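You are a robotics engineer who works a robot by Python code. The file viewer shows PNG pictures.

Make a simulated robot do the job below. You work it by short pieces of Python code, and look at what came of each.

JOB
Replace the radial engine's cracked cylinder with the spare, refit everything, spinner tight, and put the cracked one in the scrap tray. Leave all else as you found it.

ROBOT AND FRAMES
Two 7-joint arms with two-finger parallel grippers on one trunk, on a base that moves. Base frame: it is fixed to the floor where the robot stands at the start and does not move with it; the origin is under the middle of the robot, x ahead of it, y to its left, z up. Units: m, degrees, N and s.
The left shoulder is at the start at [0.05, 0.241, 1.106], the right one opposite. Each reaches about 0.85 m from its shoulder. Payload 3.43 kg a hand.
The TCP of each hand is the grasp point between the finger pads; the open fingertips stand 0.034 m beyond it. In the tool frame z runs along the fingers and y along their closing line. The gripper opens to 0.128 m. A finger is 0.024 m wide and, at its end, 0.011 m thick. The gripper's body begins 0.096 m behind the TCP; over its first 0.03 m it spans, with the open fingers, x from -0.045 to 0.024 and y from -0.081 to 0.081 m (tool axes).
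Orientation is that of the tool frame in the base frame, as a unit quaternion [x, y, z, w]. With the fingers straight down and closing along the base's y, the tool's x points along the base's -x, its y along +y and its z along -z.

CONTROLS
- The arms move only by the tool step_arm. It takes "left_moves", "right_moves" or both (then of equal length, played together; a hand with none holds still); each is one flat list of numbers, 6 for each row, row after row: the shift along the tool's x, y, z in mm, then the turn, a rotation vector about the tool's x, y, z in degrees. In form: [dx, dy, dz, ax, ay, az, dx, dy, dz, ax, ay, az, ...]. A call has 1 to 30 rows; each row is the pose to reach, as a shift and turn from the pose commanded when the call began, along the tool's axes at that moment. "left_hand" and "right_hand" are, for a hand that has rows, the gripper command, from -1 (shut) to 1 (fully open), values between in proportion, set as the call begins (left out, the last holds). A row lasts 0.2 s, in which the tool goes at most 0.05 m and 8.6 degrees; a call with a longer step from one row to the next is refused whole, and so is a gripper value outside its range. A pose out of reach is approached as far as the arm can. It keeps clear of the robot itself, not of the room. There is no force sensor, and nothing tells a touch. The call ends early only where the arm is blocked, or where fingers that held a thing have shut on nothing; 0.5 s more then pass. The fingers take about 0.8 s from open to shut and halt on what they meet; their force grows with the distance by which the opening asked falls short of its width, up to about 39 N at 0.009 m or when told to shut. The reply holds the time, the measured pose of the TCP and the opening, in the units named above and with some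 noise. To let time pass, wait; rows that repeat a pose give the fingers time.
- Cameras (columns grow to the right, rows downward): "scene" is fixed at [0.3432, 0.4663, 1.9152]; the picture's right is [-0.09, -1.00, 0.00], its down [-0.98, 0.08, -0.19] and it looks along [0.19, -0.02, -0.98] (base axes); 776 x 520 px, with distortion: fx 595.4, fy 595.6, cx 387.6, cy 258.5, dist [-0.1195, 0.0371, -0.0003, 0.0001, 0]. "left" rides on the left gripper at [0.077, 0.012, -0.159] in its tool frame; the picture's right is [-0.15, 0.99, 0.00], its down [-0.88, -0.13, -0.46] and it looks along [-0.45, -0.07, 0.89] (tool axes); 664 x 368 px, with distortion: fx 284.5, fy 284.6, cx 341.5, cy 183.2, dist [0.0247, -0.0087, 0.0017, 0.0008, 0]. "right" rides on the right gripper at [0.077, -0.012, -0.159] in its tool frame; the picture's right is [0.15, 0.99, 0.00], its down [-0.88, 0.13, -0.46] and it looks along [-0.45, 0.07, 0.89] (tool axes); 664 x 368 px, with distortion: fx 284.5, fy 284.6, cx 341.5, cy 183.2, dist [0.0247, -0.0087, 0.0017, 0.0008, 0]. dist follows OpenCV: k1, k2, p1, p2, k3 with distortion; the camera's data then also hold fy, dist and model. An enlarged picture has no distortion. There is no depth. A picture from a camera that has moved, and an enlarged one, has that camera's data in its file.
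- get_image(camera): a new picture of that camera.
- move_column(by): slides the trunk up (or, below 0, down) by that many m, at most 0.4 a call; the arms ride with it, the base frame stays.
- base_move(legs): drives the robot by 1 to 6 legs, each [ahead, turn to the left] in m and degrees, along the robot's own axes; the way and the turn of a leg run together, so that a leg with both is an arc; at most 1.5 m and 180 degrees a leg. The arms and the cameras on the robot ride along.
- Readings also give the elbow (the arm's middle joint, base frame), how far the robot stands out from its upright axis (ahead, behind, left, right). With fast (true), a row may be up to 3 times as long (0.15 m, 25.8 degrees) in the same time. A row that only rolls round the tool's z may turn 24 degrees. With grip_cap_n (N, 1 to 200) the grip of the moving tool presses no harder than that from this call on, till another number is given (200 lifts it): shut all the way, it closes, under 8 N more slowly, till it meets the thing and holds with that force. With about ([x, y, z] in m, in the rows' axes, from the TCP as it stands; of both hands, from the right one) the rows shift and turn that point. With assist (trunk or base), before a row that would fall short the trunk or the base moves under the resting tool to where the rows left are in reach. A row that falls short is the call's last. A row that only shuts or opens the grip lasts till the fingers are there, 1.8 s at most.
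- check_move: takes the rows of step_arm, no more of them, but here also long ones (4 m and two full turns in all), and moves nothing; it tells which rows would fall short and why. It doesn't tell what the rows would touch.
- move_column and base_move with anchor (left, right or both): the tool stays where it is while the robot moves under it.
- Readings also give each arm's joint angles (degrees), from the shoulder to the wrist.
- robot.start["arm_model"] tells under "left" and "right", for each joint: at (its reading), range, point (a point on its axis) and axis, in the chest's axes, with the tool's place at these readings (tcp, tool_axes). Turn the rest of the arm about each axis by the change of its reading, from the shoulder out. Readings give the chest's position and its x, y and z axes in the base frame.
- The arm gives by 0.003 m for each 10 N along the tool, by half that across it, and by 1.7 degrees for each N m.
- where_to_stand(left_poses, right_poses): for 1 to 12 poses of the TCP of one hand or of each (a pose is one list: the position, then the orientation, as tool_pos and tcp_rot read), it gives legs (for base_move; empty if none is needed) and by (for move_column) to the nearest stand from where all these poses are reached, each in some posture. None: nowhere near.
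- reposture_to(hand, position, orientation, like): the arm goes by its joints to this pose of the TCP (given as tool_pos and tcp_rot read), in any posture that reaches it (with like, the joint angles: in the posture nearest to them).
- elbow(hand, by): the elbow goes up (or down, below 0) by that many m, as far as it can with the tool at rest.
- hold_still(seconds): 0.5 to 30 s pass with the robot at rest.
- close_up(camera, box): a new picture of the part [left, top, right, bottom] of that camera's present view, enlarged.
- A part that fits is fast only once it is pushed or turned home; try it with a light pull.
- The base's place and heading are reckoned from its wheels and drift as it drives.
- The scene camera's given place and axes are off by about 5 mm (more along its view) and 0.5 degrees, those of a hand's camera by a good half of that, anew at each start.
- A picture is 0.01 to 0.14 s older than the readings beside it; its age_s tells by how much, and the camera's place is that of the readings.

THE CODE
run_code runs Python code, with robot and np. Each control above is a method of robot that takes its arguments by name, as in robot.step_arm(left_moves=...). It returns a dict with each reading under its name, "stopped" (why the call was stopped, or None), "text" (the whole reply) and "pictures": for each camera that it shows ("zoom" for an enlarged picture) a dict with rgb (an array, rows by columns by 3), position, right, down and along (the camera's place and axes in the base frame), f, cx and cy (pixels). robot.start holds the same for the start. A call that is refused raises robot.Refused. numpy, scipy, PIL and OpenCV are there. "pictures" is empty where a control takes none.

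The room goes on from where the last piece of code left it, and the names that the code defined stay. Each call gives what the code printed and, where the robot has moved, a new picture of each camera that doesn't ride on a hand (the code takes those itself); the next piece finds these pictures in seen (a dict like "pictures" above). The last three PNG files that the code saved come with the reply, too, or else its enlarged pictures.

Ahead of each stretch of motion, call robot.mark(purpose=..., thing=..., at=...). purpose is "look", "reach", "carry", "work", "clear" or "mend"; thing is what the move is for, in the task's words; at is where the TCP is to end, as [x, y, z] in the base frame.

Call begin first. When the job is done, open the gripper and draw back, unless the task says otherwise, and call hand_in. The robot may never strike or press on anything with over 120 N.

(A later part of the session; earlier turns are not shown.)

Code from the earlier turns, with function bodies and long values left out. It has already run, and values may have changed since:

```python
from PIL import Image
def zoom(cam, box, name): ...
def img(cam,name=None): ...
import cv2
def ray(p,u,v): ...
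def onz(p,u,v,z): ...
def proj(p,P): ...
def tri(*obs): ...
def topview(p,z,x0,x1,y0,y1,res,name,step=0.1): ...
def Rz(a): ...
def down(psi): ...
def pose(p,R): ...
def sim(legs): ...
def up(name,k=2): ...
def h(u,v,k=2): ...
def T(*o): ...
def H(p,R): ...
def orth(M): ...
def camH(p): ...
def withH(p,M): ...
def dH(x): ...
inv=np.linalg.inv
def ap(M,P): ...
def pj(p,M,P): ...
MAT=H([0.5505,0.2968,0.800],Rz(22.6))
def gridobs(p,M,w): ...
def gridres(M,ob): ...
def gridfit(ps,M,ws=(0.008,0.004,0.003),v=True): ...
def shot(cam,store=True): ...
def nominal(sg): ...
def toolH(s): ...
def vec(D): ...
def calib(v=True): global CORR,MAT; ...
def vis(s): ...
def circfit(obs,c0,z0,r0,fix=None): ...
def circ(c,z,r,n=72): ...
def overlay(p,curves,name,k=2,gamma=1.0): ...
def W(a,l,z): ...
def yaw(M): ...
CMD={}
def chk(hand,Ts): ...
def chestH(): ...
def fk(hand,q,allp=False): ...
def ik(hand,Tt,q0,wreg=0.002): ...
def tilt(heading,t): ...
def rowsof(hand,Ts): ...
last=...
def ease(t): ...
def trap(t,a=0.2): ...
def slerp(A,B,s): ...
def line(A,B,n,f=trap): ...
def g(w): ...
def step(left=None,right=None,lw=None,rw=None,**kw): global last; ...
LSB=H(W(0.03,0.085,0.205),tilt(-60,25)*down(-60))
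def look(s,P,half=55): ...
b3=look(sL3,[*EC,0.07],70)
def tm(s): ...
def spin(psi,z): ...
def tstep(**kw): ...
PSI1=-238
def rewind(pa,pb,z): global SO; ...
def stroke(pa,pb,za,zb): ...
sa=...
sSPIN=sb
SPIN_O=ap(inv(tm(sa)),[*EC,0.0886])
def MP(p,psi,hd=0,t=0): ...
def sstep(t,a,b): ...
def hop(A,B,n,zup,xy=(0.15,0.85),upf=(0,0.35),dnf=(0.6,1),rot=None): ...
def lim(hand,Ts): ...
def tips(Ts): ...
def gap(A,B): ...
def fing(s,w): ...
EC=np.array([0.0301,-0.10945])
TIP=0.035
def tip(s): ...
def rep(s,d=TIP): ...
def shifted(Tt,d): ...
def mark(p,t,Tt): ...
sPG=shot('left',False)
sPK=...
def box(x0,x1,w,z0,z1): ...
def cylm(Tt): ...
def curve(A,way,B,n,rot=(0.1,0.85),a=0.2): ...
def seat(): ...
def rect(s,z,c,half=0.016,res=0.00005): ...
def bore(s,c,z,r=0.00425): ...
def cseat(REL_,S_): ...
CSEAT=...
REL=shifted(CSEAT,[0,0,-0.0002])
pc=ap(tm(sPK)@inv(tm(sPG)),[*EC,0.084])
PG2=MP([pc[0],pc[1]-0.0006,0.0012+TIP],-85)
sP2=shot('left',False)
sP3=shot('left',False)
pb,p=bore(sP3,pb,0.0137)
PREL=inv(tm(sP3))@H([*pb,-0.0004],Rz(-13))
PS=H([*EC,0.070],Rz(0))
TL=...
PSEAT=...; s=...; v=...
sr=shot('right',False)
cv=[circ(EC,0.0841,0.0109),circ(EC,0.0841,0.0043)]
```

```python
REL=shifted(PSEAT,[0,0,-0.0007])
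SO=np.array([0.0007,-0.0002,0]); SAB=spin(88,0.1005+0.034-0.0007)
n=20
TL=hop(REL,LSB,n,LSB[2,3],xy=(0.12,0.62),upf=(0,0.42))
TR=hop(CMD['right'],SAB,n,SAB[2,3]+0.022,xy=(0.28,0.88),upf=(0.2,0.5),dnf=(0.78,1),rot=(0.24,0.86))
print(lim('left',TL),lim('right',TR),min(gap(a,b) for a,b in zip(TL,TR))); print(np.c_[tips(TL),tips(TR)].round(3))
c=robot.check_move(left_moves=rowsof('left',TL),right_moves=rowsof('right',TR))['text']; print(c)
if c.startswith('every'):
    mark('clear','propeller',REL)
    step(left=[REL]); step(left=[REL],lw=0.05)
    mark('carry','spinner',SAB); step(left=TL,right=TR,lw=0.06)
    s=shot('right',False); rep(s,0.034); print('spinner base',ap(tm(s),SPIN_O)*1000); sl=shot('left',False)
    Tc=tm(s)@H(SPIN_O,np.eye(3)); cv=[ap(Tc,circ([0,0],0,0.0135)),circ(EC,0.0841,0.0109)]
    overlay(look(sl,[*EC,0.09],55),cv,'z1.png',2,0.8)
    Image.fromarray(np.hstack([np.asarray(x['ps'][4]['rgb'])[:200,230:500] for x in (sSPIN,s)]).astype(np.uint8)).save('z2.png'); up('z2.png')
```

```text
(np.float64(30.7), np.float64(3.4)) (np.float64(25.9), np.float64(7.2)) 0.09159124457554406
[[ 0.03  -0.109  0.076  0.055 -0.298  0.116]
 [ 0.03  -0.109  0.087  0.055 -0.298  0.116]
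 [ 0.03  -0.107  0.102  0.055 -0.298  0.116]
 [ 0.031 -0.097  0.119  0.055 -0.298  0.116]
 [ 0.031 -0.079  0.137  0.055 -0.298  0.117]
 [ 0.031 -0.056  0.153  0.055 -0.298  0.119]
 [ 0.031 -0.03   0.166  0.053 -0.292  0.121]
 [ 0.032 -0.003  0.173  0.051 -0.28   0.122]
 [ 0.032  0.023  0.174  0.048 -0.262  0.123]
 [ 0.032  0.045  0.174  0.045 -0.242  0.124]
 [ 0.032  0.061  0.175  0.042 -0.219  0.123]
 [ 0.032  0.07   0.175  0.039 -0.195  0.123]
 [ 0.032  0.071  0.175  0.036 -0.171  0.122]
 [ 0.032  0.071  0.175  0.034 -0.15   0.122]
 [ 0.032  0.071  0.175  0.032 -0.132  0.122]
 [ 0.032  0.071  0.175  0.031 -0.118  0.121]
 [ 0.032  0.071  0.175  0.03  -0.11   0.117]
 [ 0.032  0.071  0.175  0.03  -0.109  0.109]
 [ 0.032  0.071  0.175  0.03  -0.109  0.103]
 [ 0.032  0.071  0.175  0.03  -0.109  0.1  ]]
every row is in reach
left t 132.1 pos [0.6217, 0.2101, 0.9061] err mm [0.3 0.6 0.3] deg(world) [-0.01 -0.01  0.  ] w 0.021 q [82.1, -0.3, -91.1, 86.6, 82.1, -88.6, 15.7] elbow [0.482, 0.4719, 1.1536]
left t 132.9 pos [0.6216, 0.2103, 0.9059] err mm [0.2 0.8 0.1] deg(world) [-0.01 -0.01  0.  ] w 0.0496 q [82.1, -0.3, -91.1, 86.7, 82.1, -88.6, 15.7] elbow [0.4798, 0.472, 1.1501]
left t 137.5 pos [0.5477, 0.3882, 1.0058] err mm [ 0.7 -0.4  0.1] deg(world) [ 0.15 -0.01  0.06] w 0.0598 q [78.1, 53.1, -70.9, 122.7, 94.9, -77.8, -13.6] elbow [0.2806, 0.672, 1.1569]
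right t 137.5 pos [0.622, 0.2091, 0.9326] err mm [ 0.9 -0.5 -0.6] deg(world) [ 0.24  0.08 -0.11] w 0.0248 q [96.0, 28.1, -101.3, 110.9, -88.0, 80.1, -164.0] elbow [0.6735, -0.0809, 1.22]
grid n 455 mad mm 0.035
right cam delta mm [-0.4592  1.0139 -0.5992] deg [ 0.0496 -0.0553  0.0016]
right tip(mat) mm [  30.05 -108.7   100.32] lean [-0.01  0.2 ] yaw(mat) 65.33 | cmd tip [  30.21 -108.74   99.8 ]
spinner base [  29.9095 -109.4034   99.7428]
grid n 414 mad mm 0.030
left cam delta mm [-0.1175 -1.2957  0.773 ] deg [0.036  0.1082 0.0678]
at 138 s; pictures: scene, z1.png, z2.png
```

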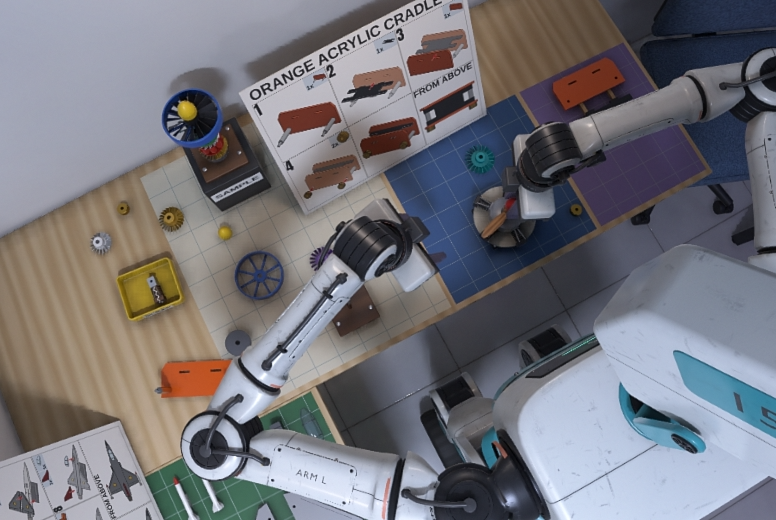

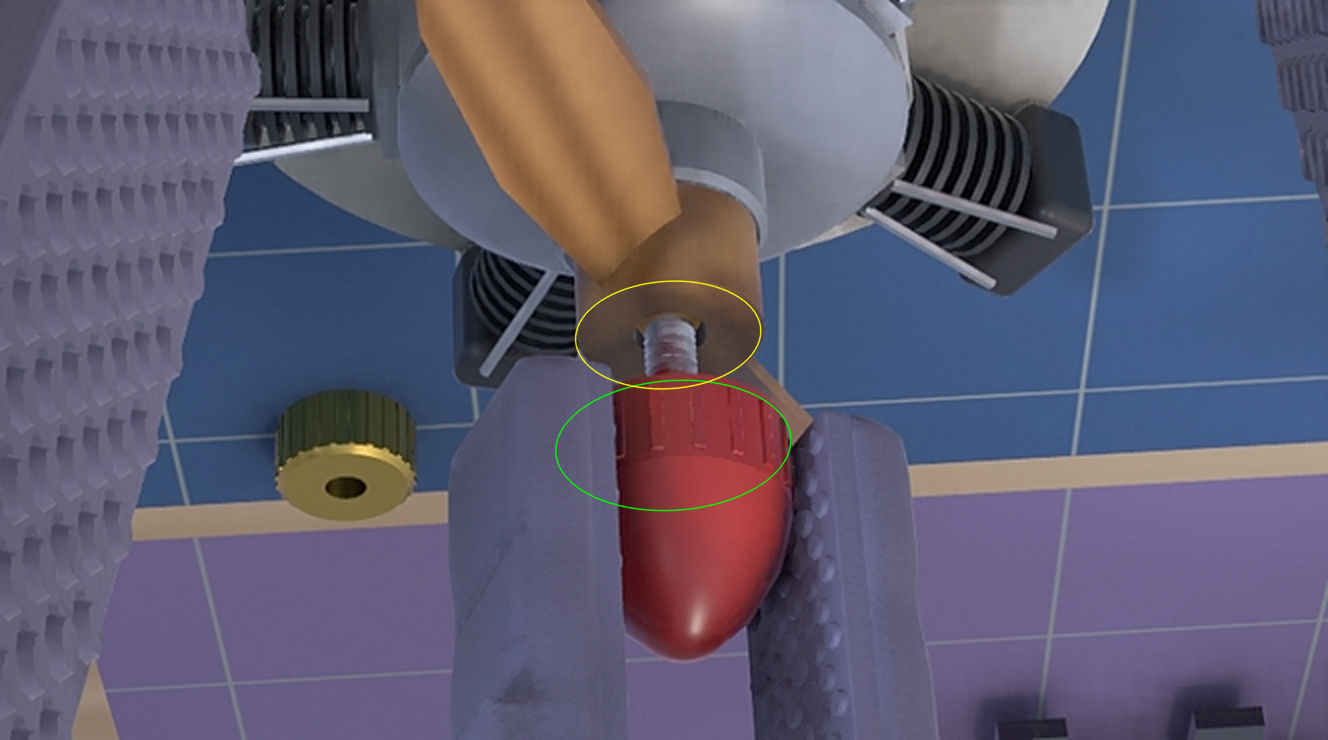

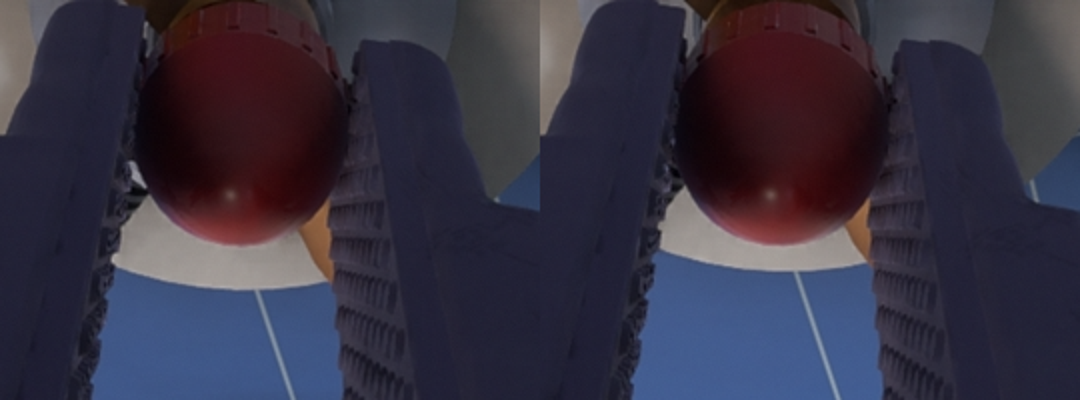

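```python
print('tip34 at 1298 deg out', ap(tm(sa),[0,0,0.034])); ZT=tm(sa)[2,3]-1298/360*0.001
Tn=spin(88,0.1215); mark('work','spinner',Tn)
step(right=line(CMD['right'],Tn,5,ease))
s0=shot('right',False); rep(s0,0.034); left0=(tm(s0)[2,3]-ZT)*1000; print('above tight mm',left0)
if left0<5.2:
    s1=stroke(88,PSI1,0.1215,0.1205); print('above tight mm',(tm(s1)[2,3]-ZT)*1000)
sl=shot('left',False); cv=[circ(EC,0.0841,0.0109)]
overlay(look(sl,[*EC,0.085],55),cv,'z1.png',2,0.8)
```

```text
tip34 at 1298 deg out [ 0.0299 -0.1089  0.0898]
right t 138.7 pos [0.6226, 0.209, 0.9237] err mm [ 1.5 -0.6  2.8] deg(world) [ 0.24  0.08 -0.11] w 0.0248 q [95.0, 27.9, -102.0, 110.7, -89.4, 79.2, -163.8] elbow [0.6754, -0.0822, 1.2147]
grid n 451 mad mm 0.035
right cam delta mm [ 0.9153 -0.0554  0.1654] deg [0.0885 0.0228 0.1049]
right tip(mat) mm [  30.35 -108.75   90.31] lean [0.11 0.14] yaw(mat) 65.32 | cmd tip [  30.21 -108.74   87.5 ]
above tight mm 4.093140255375577
right t 142.4 pos [0.6215, 0.2096, 0.9223] err mm [0.8 0.2 2.4] deg(world) [-0.11 -0.2   0.1 ] w 0.0248 q [94.7, 27.5, -102.1, 110.5, -89.7, 79.5, 162.1] elbow [0.6716, -0.0823, 1.2117]
grid n 351 mad mm 0.014
right cam delta mm [-0.6047  1.422   0.9396] deg [-0.124   0.2516 -0.1446]
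right tip(mat) mm [  29.85 -108.82   88.31] lean [-0.   -0.13] yaw(mat) 99.90 | cmd tip [  29.79 -108.8    85.5 ]
above tight mm 3.0924288571106127
grid n 412 mad mm 0.030
left cam delta mm [-0.2239 -1.2645  0.6308] deg [0.0284 0.11   0.0685]
at 142 s; pictures: scene, z1.png
```

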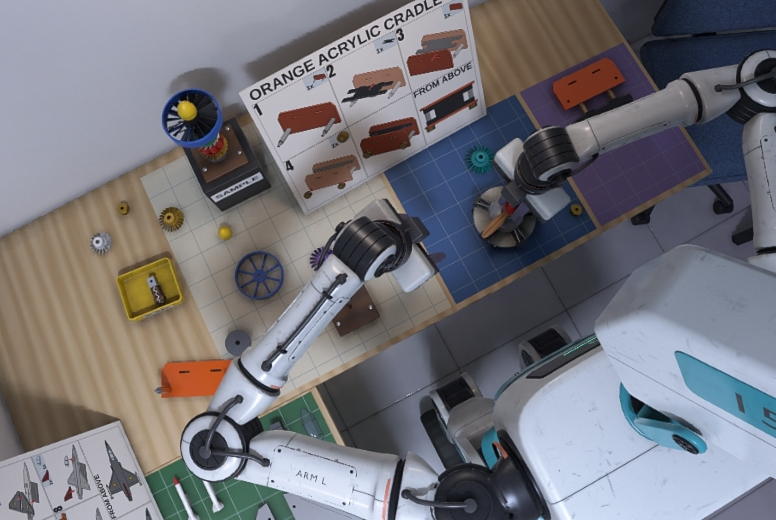

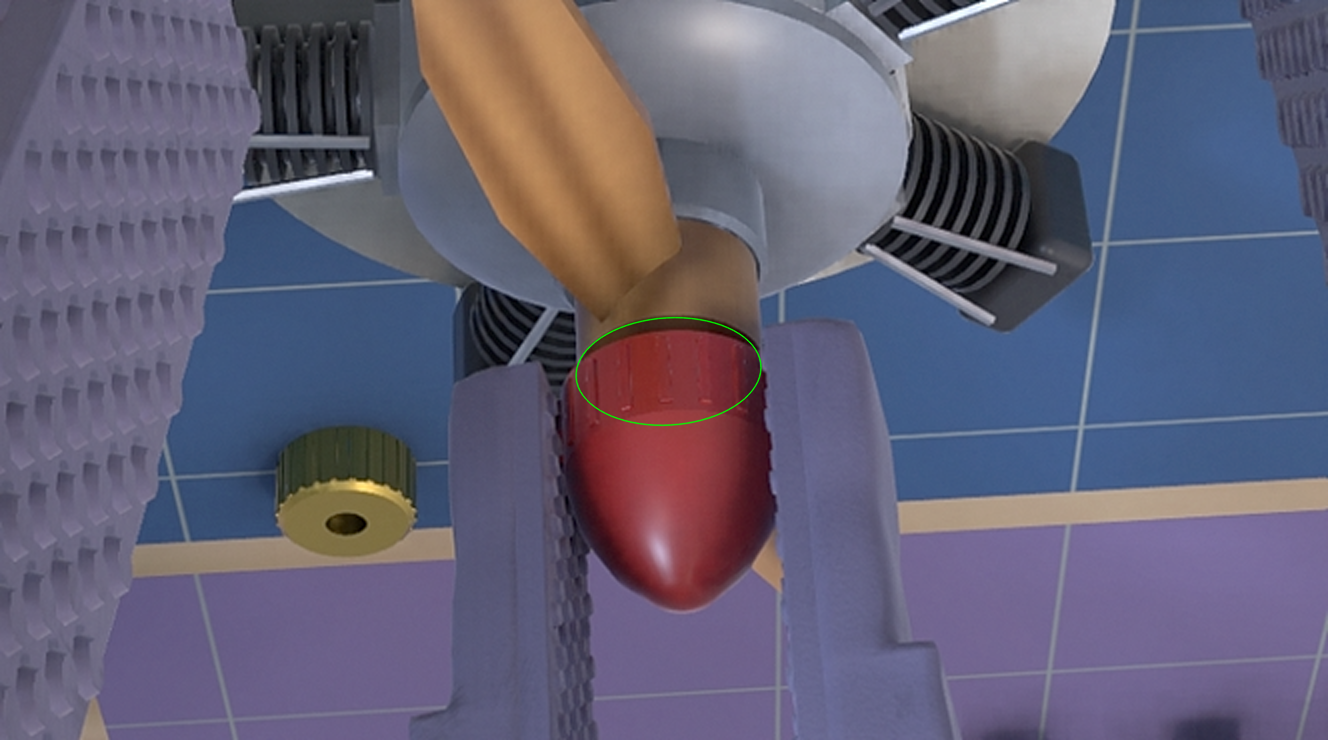

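```python
def rewind(pa,pb,z):
    global SO
    A=CMD['right'].copy(); A[2,3]=W(*EC,z)[2]
    step(right=[A],rw=0.037)
    if last['right_width']<0.031: step(right=[A])
    SO=np.zeros(3); n=int(np.ceil(abs(pb-pa)/0.85/23)); TR=[]
    for i in range(1,n+1):
        s=trap(i/n,0.15); Tt=spin(pa+(pb-pa)*s,z); Tt[:3,3]+=(A[:3,3]-Tt[:3,3])*(1-ease(i/(0.6*n))); TR.append(Tt)
    tstep(right=TR)
    step(right=[CMD['right']],rw=0)
    s=shot('right',False); rep(s); o=ap(inv(tm(s)),[*EC,0.09]); print(o)
    SO=np.array([o[0],0,0]); return s
rem=(tm(s1)[2,3]-ZT)*1000; log=[(s0,s1)]
for zc in (0.1222,0.1215):
    robot.mark(purpose='work',thing='spinner',at=list(map(float,W(*EC,zc))))
    sa=rewind(PSI1,88,zc); sb=stroke(88,PSI1,zc,zc-0.0014); log.append((sa,sb))
    d=(tm(sa)[2,3]-tm(sb)[2,3])*1000; rem-=d; print('sank',d,'left',rem)
    if not 0.7<d<1.15: break
sl=shot('left',False); overlay(look(sl,[*EC,0.085],55),cv,'z1.png',1,0.8)
def grips(ss,name):
    im=np.hstack([np.asarray(x['ps'][1]['rgb'])[290:370,270:440] for x in ss]).astype(float); im=(255*(im/255)**0.6).astype(np.uint8)
    Image.fromarray(im).save(name); up(name)
grips([x for p in log[1:] for x in p],'z2.png')
```

```text
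right t 143.1 pos [0.6202, 0.209, 0.9208] err mm [-0.5 -0.4 -0.8] deg(world) [-0.11 -0.2   0.1 ] w 0.0365 q [94.6, 27.7, -102.2, 110.9, -89.9, 79.3, 162.4] elbow [0.6738, -0.0793, 1.2116]
right t 146.9 pos [0.6213, 0.2081, 0.9206] err mm [ 0.  -0.8 -1. ] deg(world) [0.   0.   0.22] w 0.0365 q [94.0, 28.0, -101.8, 110.7, -90.1, 79.4, -164.1] elbow [0.6741, -0.0806, 1.2131]
right t 147.7 pos [0.6216, 0.2087, 0.9215] err mm [ 0.3 -0.2 -0.1] deg(world) [-0.16  0.    0.22] w 0.0247 q [94.0, 28.0, -101.8, 110.7, -90.2, 79.5, -164.0] elbow [0.6749, -0.0834, 1.2116]
grid n 456 mad mm 0.036
right cam delta mm [ 1.0073 -0.7562  0.1494] deg [-0.0704 -0.0178  0.1554]
right tip(mat) mm [  29.85 -109.83   87.16] lean [-0.02  0.08] yaw(mat) 65.61 | cmd tip [  30.1  -109.46   87.2 ]
[-0.0004 -0.0001  0.0322]
right t 151.7 pos [0.6231, 0.2088, 0.9209] err mm [1.6 0.3 0.7] deg(world) [-0.06 -0.1  -0.25] w 0.0246 q [93.9, 27.9, -101.7, 110.6, -90.3, 79.7, 162.4] elbow [0.6723, -0.0814, 1.2078]
grid n 348 mad mm 0.015
right cam delta mm [-0.837   0.5323 -0.0849] deg [-0.0183  0.1022 -0.1967]
right tip(mat) mm [  30.04 -110.     86.28] lean [-0.02 -0.09] yaw(mat) 99.46 | cmd tip [  30.18 -109.9    85.8 ]
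sank 0.874870600288985 left 2.2175582568216274
right t 152.4 pos [0.6207, 0.2082, 0.9198] err mm [-0.8 -0.3 -1.1] deg(world) [0.  0.  0.2] w 0.0367 q [93.8, 27.8, -101.7, 110.7, -90.3, 79.7, 162.2] elbow [0.6723, -0.0814, 1.2078]
right t 156.2 pos [0.6204, 0.2091, 0.9198] err mm [-0.9  0.2 -1.1] deg(world) [-0.   -0.16  0.06] w 0.0367 q [94.6, 27.7, -102.6, 111.0, -90.1, 78.8, -163.6] elbow [0.6754, -0.0829, 1.2151]
right t 156.9 pos [0.6215, 0.2087, 0.9208] err mm [ 0.2 -0.2 -0.1] deg(world) [ 0.07 -0.41  0.22] w 0.0247 q [94.8, 27.7, -102.6, 110.9, -90.2, 78.9, -163.6] elbow [0.6759, -0.0831, 1.2149]
grid n 454 mad mm 0.035
right cam delta mm [-0.4913  1.4944  0.4286] deg [-0.0319  0.0643 -0.0317]
right tip(mat) mm [  30.02 -109.58   86.86] lean [ 0.37 -0.12] yaw(mat) 65.68 | cmd tip [  30.1  -109.46   86.5 ]
[-0.0002 -0.      0.0319]
right t 160.6 pos [0.6217, 0.209, 0.9191] err mm [ 0.4  0.2 -0.4] deg(world) [ 0.04 -0.16  0.  ] w 0.0245 q [93.9, 27.9, -102.0, 110.7, -90.5, 79.3, 162.4] elbow [0.6744, -0.0833, 1.2119]
grid n 350 mad mm 0.014
right cam delta mm [-0.4415  0.8524  0.0659] deg [ 0.0137  0.2645 -0.536 ]
right tip(mat) mm [  30.02 -109.71   85.98] lean [0.17 0.03] yaw(mat) 100.04 | cmd tip [  30.13 -109.61   85.1 ]
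sank 0.8832103690911697 left 1.3343478877304578
grid n 409 mad mm 0.028
left cam delta mm [ 0.9205 -0.0627 -0.1326] deg [ 0.0805 -0.0939  0.0052]
at 161 s; pictures: scene, z1.png, z2.png
```

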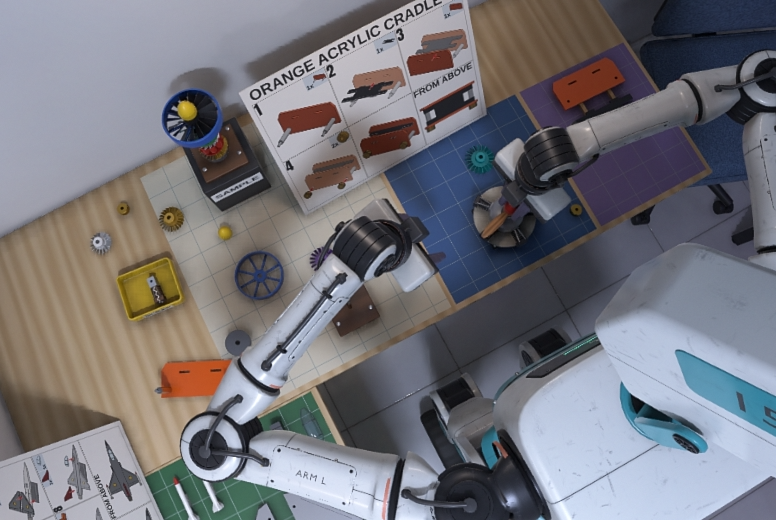

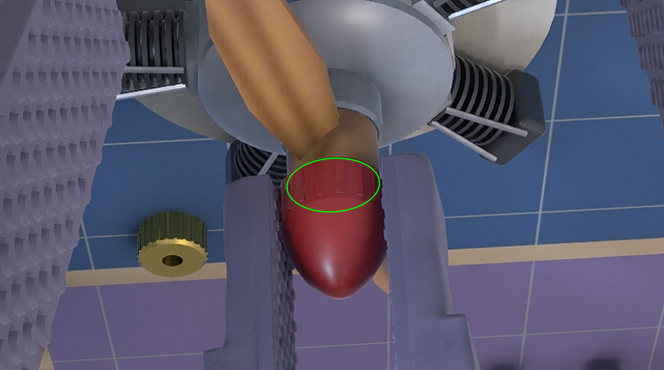

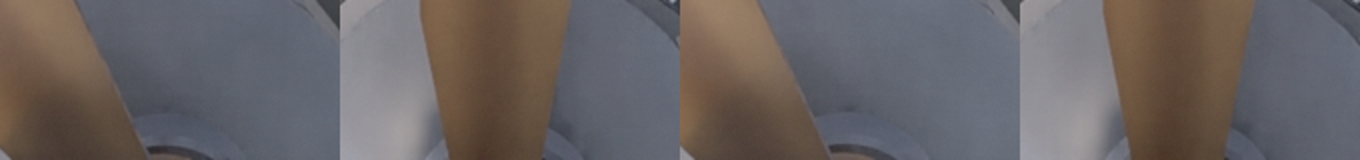

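```python
def gpic(): return np.asarray(robot.close_up(camera='right',box=[284,122,394,183])['pictures']['zoom']['rgb']).astype(np.uint8)
def gshow(ims,name):
    im=np.vstack([x[40:220,130:530] for x in ims]).astype(float); im=(255*(im/255)**0.6).astype(np.uint8)
    Image.fromarray(im).save(name); up(name)
zc=0.122
robot.mark(purpose='work',thing='spinner',at=list(map(float,W(*EC,zc))))
sa=rewind(PSI1,88,zc); g0=gpic(); sb=stroke(88,PSI1,zc,zc-0.0012); g1=gpic(); log.append((sa,sb))
d=(tm(sa)[2,3]-tm(sb)[2,3])*1000; rem-=d; print('sank',d,'left',rem)
sl=shot('left',False); overlay(look(sl,[*EC,0.085],55),cv,'z1.png',1,0.8); gshow([g0,g1],'z2.png')
```

```text
right t 161.5 pos [0.621, 0.2082, 0.9222] err mm [-0.3 -0.6  0.8] deg(world) [ 0.04 -0.16 -0.25] w 0.0366 q [94.1, 27.9, -101.8, 111.0, -90.3, 79.4, 162.8] elbow [0.6736, -0.0806, 1.2145]
right t 165.2 pos [0.6208, 0.2081, 0.9219] err mm [-0.5 -0.8  0.5] deg(world) [0.   0.16 0.22] w 0.0366 q [93.4, 28.0, -101.1, 110.7, -90.4, 80.0, -164.0] elbow [0.6755, -0.0843, 1.2089]
right t 166.1 pos [0.6231, 0.2083, 0.921] err mm [ 1.8 -0.6 -0.4] deg(world) [0.   0.   0.22] w 0.0249 q [93.4, 28.1, -101.1, 110.6, -90.6, 79.9, -164.1] elbow [0.6755, -0.0843, 1.2089]
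grid n 458 mad mm 0.036
right cam delta mm [-0.2845  0.7801 -0.6764] deg [-0.0533  0.0982  0.0243]
right tip(mat) mm [  29.97 -109.58   87.64] lean [-0.11  0.13] yaw(mat) 65.64 | cmd tip [  30.1  -109.46   87.  ]
[-0.0002 -0.0001  0.0326]
right t 169.9 pos [0.623, 0.2093, 0.9207] err mm [1.6 0.6 0.5] deg(world) [ 0.04 -0.16 -0.15] w 0.0249 q [93.2, 27.9, -101.4, 110.7, -91.1, 79.8, 162.6] elbow [0.6772, -0.0835, 1.2117]
grid n 352 mad mm 0.014
right cam delta mm [-0.5998  0.3873 -1.0423] deg [-0.2148  0.341  -0.4002]
right tip(mat) mm [  29.98 -109.46   86.68] lean [ 0.09 -0.03] yaw(mat) 99.88 | cmd tip [  30.13 -109.62   85.8 ]
sank 0.9653802760323793 left 0.36896761169807846
grid n 413 mad mm 0.031
left cam delta mm [ 0.8758 -0.1797 -0.1698] deg [ 0.0781 -0.0957 -0.0057]
at 170 s; pictures: scene, z1.png, z2.png
```

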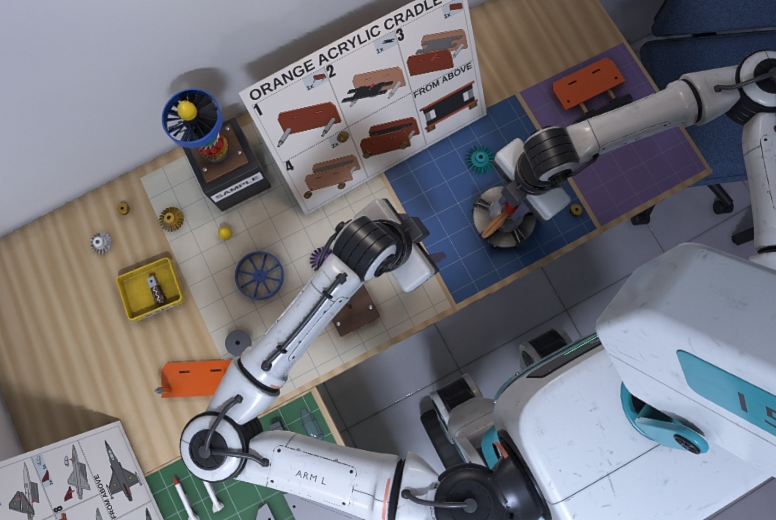

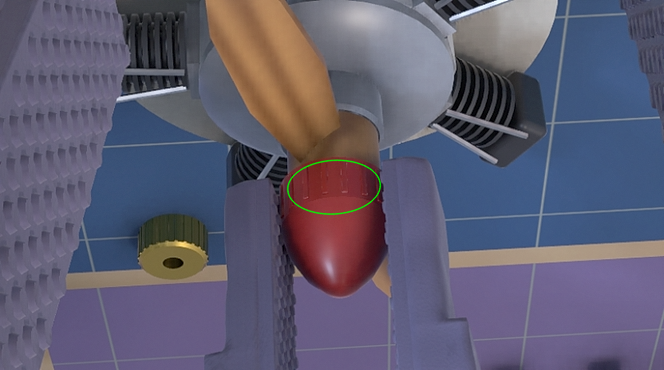

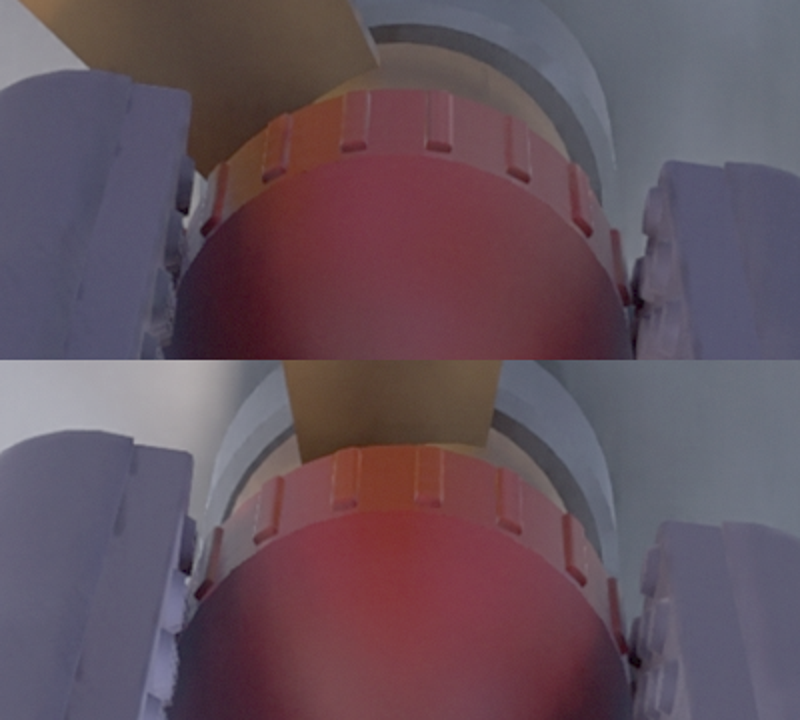

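```python
zc=0.1212; PS5=-5
robot.mark(purpose='work',thing='spinner',at=list(map(float,W(*EC,zc))))
sa=rewind(PSI1,PS5,zc); G=[gpic()]; psi=PS5-128
n=9
TR=[spin(PS5+(psi-PS5)*trap(i/n,0.35),zc-0.0007*i/n) for i in range(1,n+1)]
mark('work','spinner',TR[-1]); tstep(right=TR); sb=shot('right',False); rep(sb); G.append(gpic())
print('sank',(tm(sa)[2,3]-tm(sb)[2,3])*1000)
sl=shot('left',False); overlay(look(sl,[*EC,0.085],55),cv,'z1.png',1,0.8); gshow(G,'z2.png')
```

```text
right t 170.6 pos [0.6228, 0.2092, 0.9206] err mm [1.4 0.5 0. ] deg(world) [ 0.1  -0.06  0.  ] w 0.0369 q [93.2, 28.0, -101.4, 110.6, -90.9, 79.8, 162.2] elbow [0.6772, -0.0835, 1.2117]
right t 173.4 pos [0.6206, 0.2077, 0.9199] err mm [-0.7 -1.2 -0.7] deg(world) [0.23 0.1  0.07] w 0.0369 q [93.1, 28.1, -101.7, 110.8, -91.0, 79.2, -70.8] elbow [0.6718, -0.0838, 1.2102]
right t 174.1 pos [0.6206, 0.2081, 0.9198] err mm [-0.7 -0.8 -0.8] deg(world) [0.23 0.1  0.07] w 0.0253 q [93.1, 28.1, -101.7, 110.8, -91.0, 79.2, -70.8] elbow [0.6718, -0.0838, 1.2102]
grid n 468 mad mm 0.016
right cam delta mm [ 0.4758  0.0395 -0.9737] deg [ 0.0277 -0.0445  0.0428]
right tip(mat) mm [  28.77 -108.68   85.98] lean [-0.01  0.28] yaw(mat) -27.36 | cmd tip [  30.1  -109.46   86.2 ]
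[-0.0015 -0.0001  0.031 ]
right t 176.2 pos [0.6233, 0.2099, 0.9207] err mm [ 1.  -0.1  0.8] deg(world) [0.   0.   0.13] w 0.0253 q [91.7, 27.8, -100.2, 110.0, -91.9, 80.7, 56.8] elbow [0.6732, -0.0806, 1.2024]
grid n 382 mad mm 0.026
right cam delta mm [-0.6708  0.9544 -0.0906] deg [-0.0227  0.2233 -0.2594]
right tip(mat) mm [  31.65 -109.02   85.6 ] lean [ 0.07 -0.15] yaw(mat) -154.90 | cmd tip [  31.49 -108.82   85.5 ]
sank 0.3781529358650171
grid n 415 mad mm 0.030
left cam delta mm [ 0.9825 -0.1959 -0.2547] deg [ 0.0734 -0.0967 -0.0085]
at 176 s; pictures: scene, z1.png, z2.png
```

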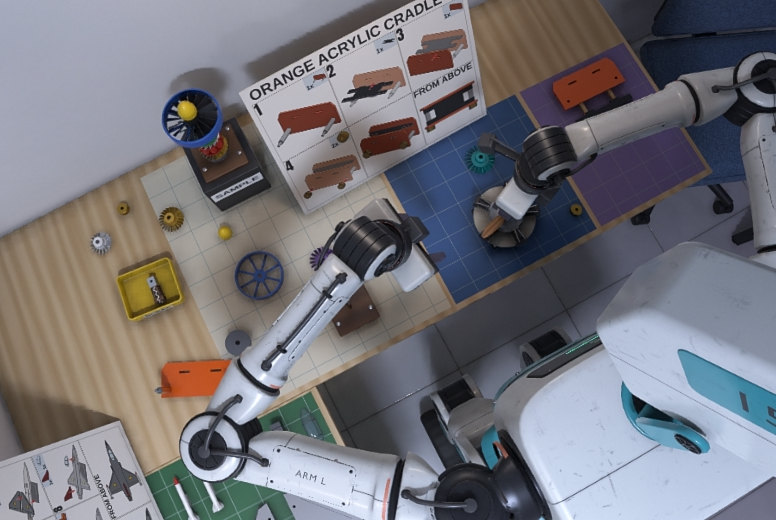

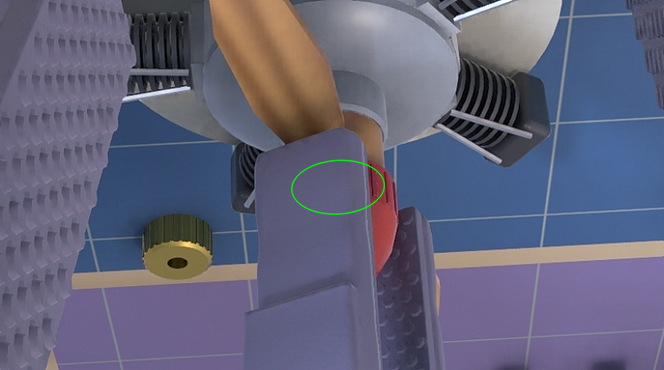

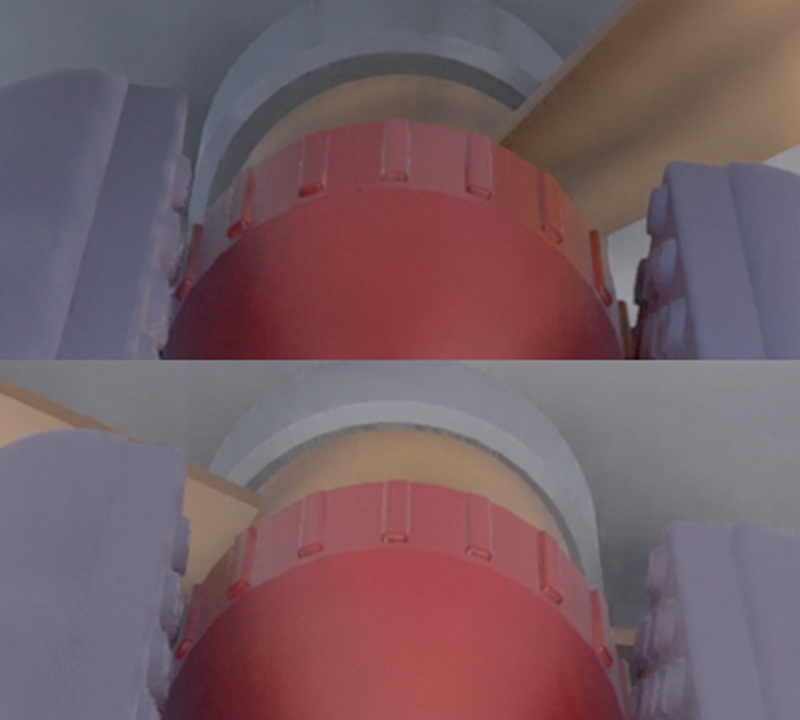

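```python
def nip(d):
    global psi
    tstep(right=[spin(psi-d*ease(i/3),zc-0.0007) for i in (1,2,3)]); psi-=d
    s=shot('right',False); rep(s); G.append(gpic()); print('cmd yaw(mat)',yaw(inv(MAT)@CMD['right'])); return s
s=nip(16); gshow(G[-2:],'z2.png')
sl=shot('left',False); overlay(look(sl,[*EC,0.085],55),cv,'z1.png',1,0.8)
```

```text
right t 177.2 pos [0.6235, 0.2094, 0.9207] err mm [ 0.9 -0.3  0.8] deg(world) [ 0.06 -0.22  0.21] w 0.0253 q [92.2, 28.0, -100.8, 110.3, -91.8, 80.1, 72.8] elbow [0.6741, -0.0823, 1.2026]
grid n 381 mad mm 0.020
right cam delta mm [-1.3295 -0.3824  0.5379] deg [-0.086   0.115  -0.2534]
right tip(mat) mm [  31.71 -109.48   85.59] lean [0.16 0.01] yaw(mat) -170.94 | cmd tip [  31.61 -109.23   85.5 ]
cmd yaw(mat) -171.45616529184983
grid n 412 mad mm 0.032
left cam delta mm [ 1.0512 -0.3017 -0.2278] deg [ 0.0701 -0.0985 -0.0148]
at 177 s; pictures: scene, z2.png, z1.png
```

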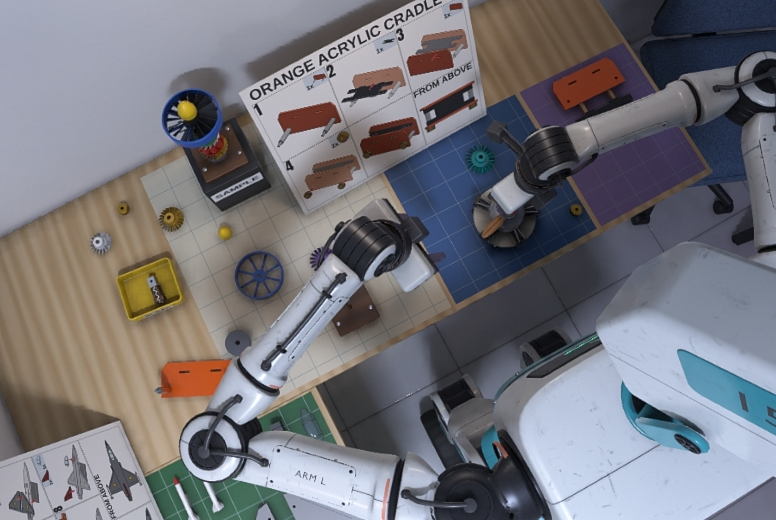

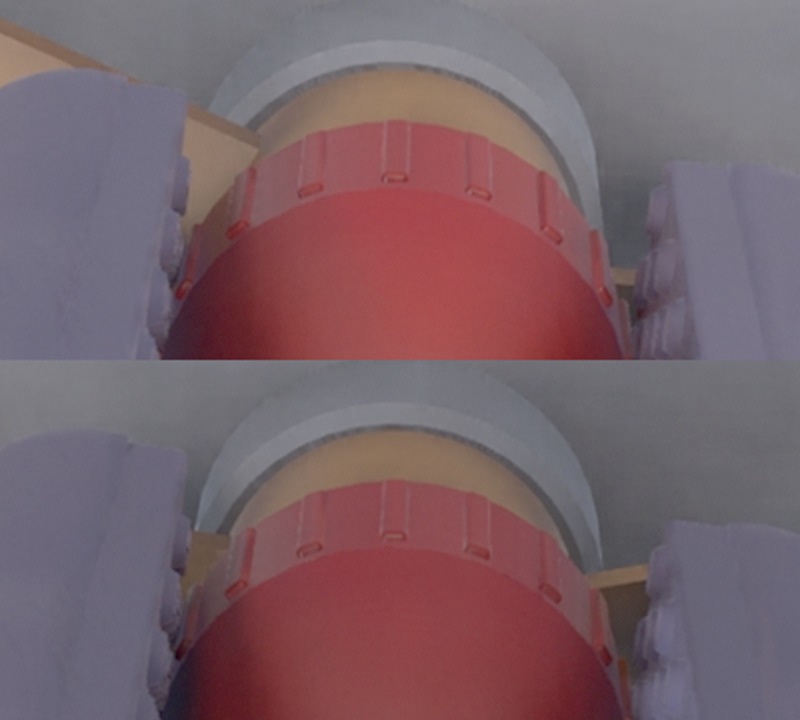

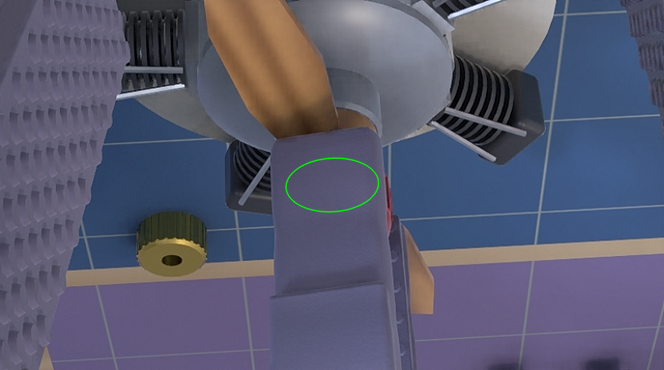

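```python
s=nip(17); gshow(G[-2:],'z2.png')
sl=shot('left',False); overlay(look(sl,[*EC,0.085],55),cv,'z1.png',1,0.8)
```

```text
right t 178.1 pos [0.6234, 0.2095, 0.9181] err mm [ 0.7  0.2 -1.8] deg(world) [-0.11 -0.01  0.25] w 0.0246 q [91.8, 28.0, -100.3, 110.2, -91.8, 80.6, 89.8] elbow [0.6779, -0.0836, 1.2022]
grid n 384 mad mm 0.012
right cam delta mm [-1.8213 -0.1934  0.279 ] deg [0.0263 0.1036 0.0183]
right tip(mat) mm [  30.6  -109.81   85.57] lean [ 0.05 -0.14] yaw(mat) 171.77 | cmd tip [  31.61 -109.68   85.5 ]
cmd yaw(mat) 171.54383465251743
grid n 417 mad mm 0.029
left cam delta mm [ 0.9423 -0.0915 -0.2393] deg [ 0.0699 -0.0976 -0.0025]
at 178 s; pictures: scene, z2.png, z1.png
```

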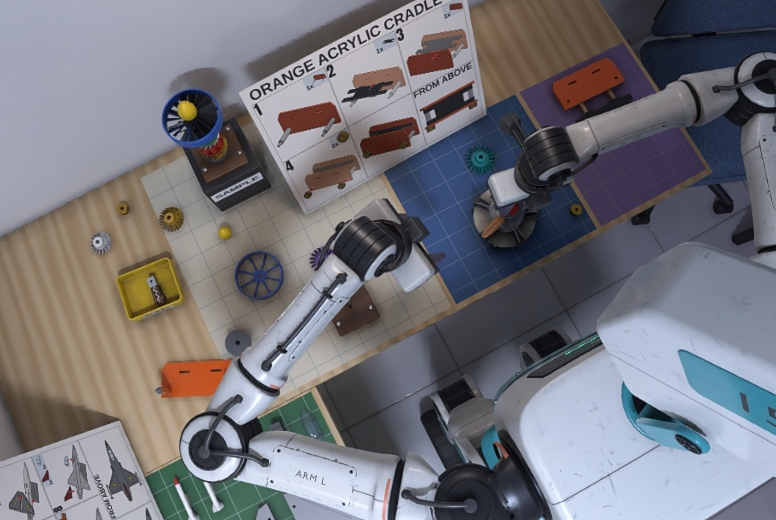

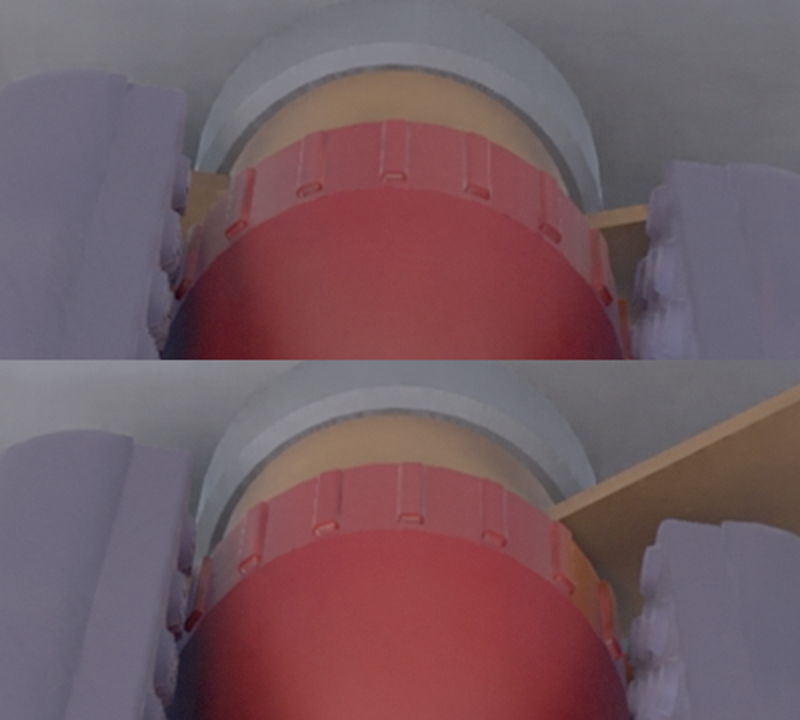

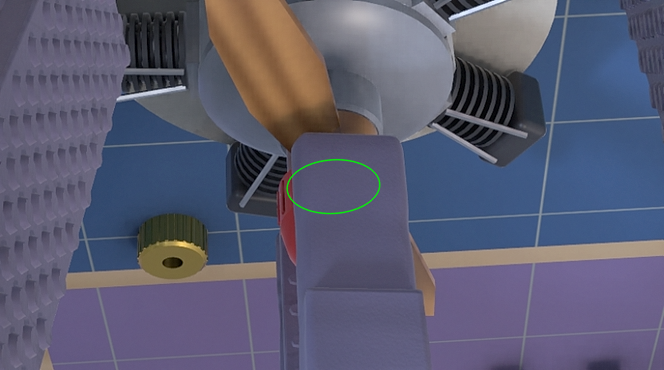

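```python
def polar(s,name=None):
    p=look(s,[*EC,0.09]); y_=yaw(tm(s)); return p,y_
def unwrap(p,a0,a1):
    th=np.radians(np.arange(a0,a1,0.1)); zz=np.arange(0.098,0.078,-0.0001)
    P=np.stack(np.broadcast_arrays(EC[0]+0.0133*np.cos(th)[None],EC[1]+0.0133*np.sin(th)[None],zz[:,None]),-1)
    uv=pj(p,camH(p),P).astype(np.float32); im=cv2.remap(np.asarray(p['rgb']).astype(np.uint8),uv[...,0],uv[...,1],cv2.INTER_CUBIC)
    return (255*(im/255.)**0.6).astype(np.uint8)
pA,_=polar(s); s=nip(12); pB,_=polar(s)
Image.fromarray(np.vstack([unwrap(p,-60,30) for p in (pA,pB)])).save('z1.png'); gshow(G[-2:],'z2.png')
```

```text
right t 179.0 pos [0.6222, 0.2085, 0.9193] err mm [-0.6 -0.4 -0.6] deg(world) [-0.    0.23  0.86] w 0.0251 q [91.5, 28.1, -100.0, 110.3, -91.9, 80.8, 101.1] elbow [0.6732, -0.0806, 1.2045]
grid n 371 mad mm 0.011
right cam delta mm [-3.1589  1.2796 -0.0585] deg [-0.0065  0.5828 -1.4005]
right tip(mat) mm [  29.99 -109.76   85.55] lean [-0.03 -0.08] yaw(mat) 161.89 | cmd tip [  31.53 -109.99   85.5 ]
cmd yaw(mat) 159.54383472181325
at 179 s; pictures: scene, z1.png, z2.png
```

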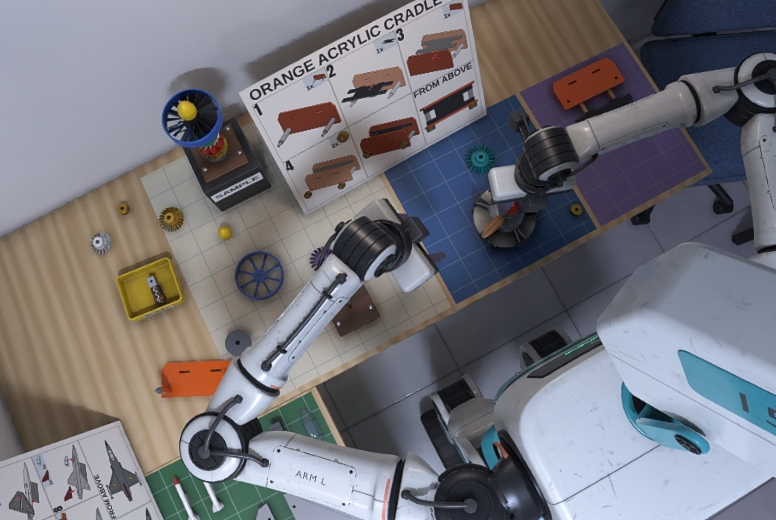

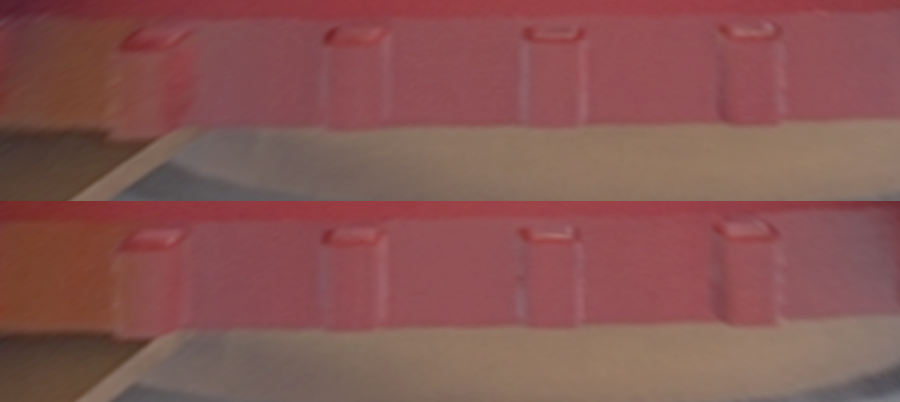

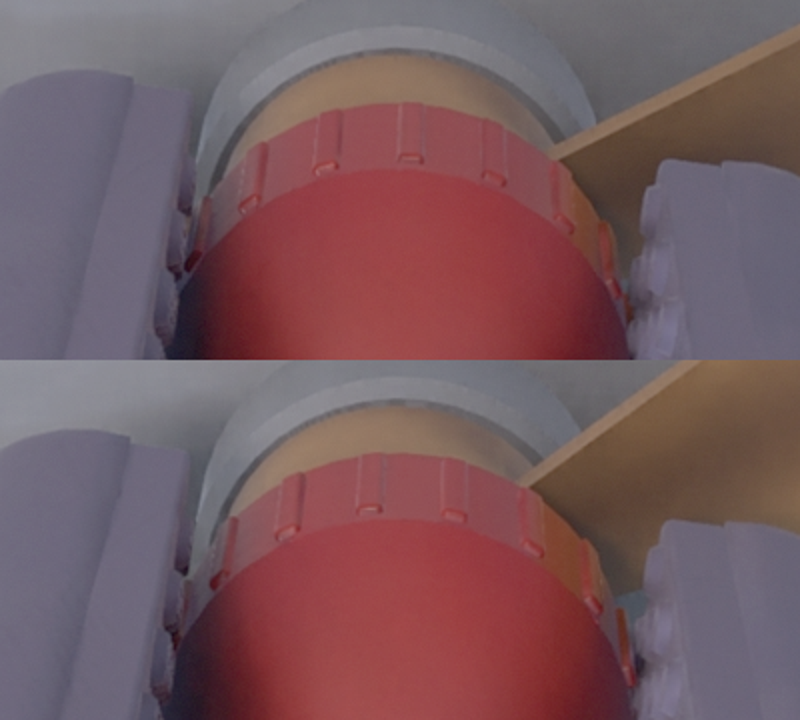

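```python
A=CMD['right'].copy(); B=shifted(A,[0.0,-0.11,0.13])
TR=hop(A,B,10,B[2,3],xy=(0.3,1),upf=(0,0.9))
c=chk('right',TR); print(c)
mark('clear','spinner',B)
step(right=[A],rw=0.05)
if c.startswith('every'): step(right=TR,rw=0.128)
sl=shot('left',False); fin=look(sl,[*EC,0.07],70)
cv=[circ(EC,0.0296,0.06),circ(EC,0.0496,0.0315),circ(EC,0.0841,0.013),[[*EC,0.114]]]
overlay(b3,cv,'a.png',1,0.8); overlay(fin,cv,'b.png',1,0.8)
Image.fromarray(np.hstack([np.array(Image.open(n))[:,120:540] for n in('a.png','b.png')])).save('z1.png'); up('z1.png')
zf=zoom('scene',[420,130,600,280],'z2.png'); zt=zoom('scene',[80,180,300,360],'z3.png')
```

```text
every row is in reach
right t 179.7 pos [0.6222, 0.2084, 0.9193] err mm [-0.6 -0.5 -0.6] deg(world) [-0.12  0.11 -0.05] w 0.0498 q [91.5, 28.1, -100.0, 110.3, -91.9, 80.9, 102.0] elbow [0.6732, -0.0806, 1.2045]
right t 182.3 pos [0.6643, 0.107, 1.0502] err mm [-0.5 -0.3  0.4] deg(world) [-0.    0.11 -0.17] w 0.128 q [104.5, 48.3, -90.6, 115.7, -76.8, 95.0, 87.8] elbow [0.6434, -0.1906, 1.2575]
grid n 415 mad mm 0.032
left cam delta mm [ 1.0645 -0.2754 -0.2951] deg [ 0.0608 -0.1024 -0.0136]
at 182 s; pictures: scene, z1.png, z2.png, z3.png
```

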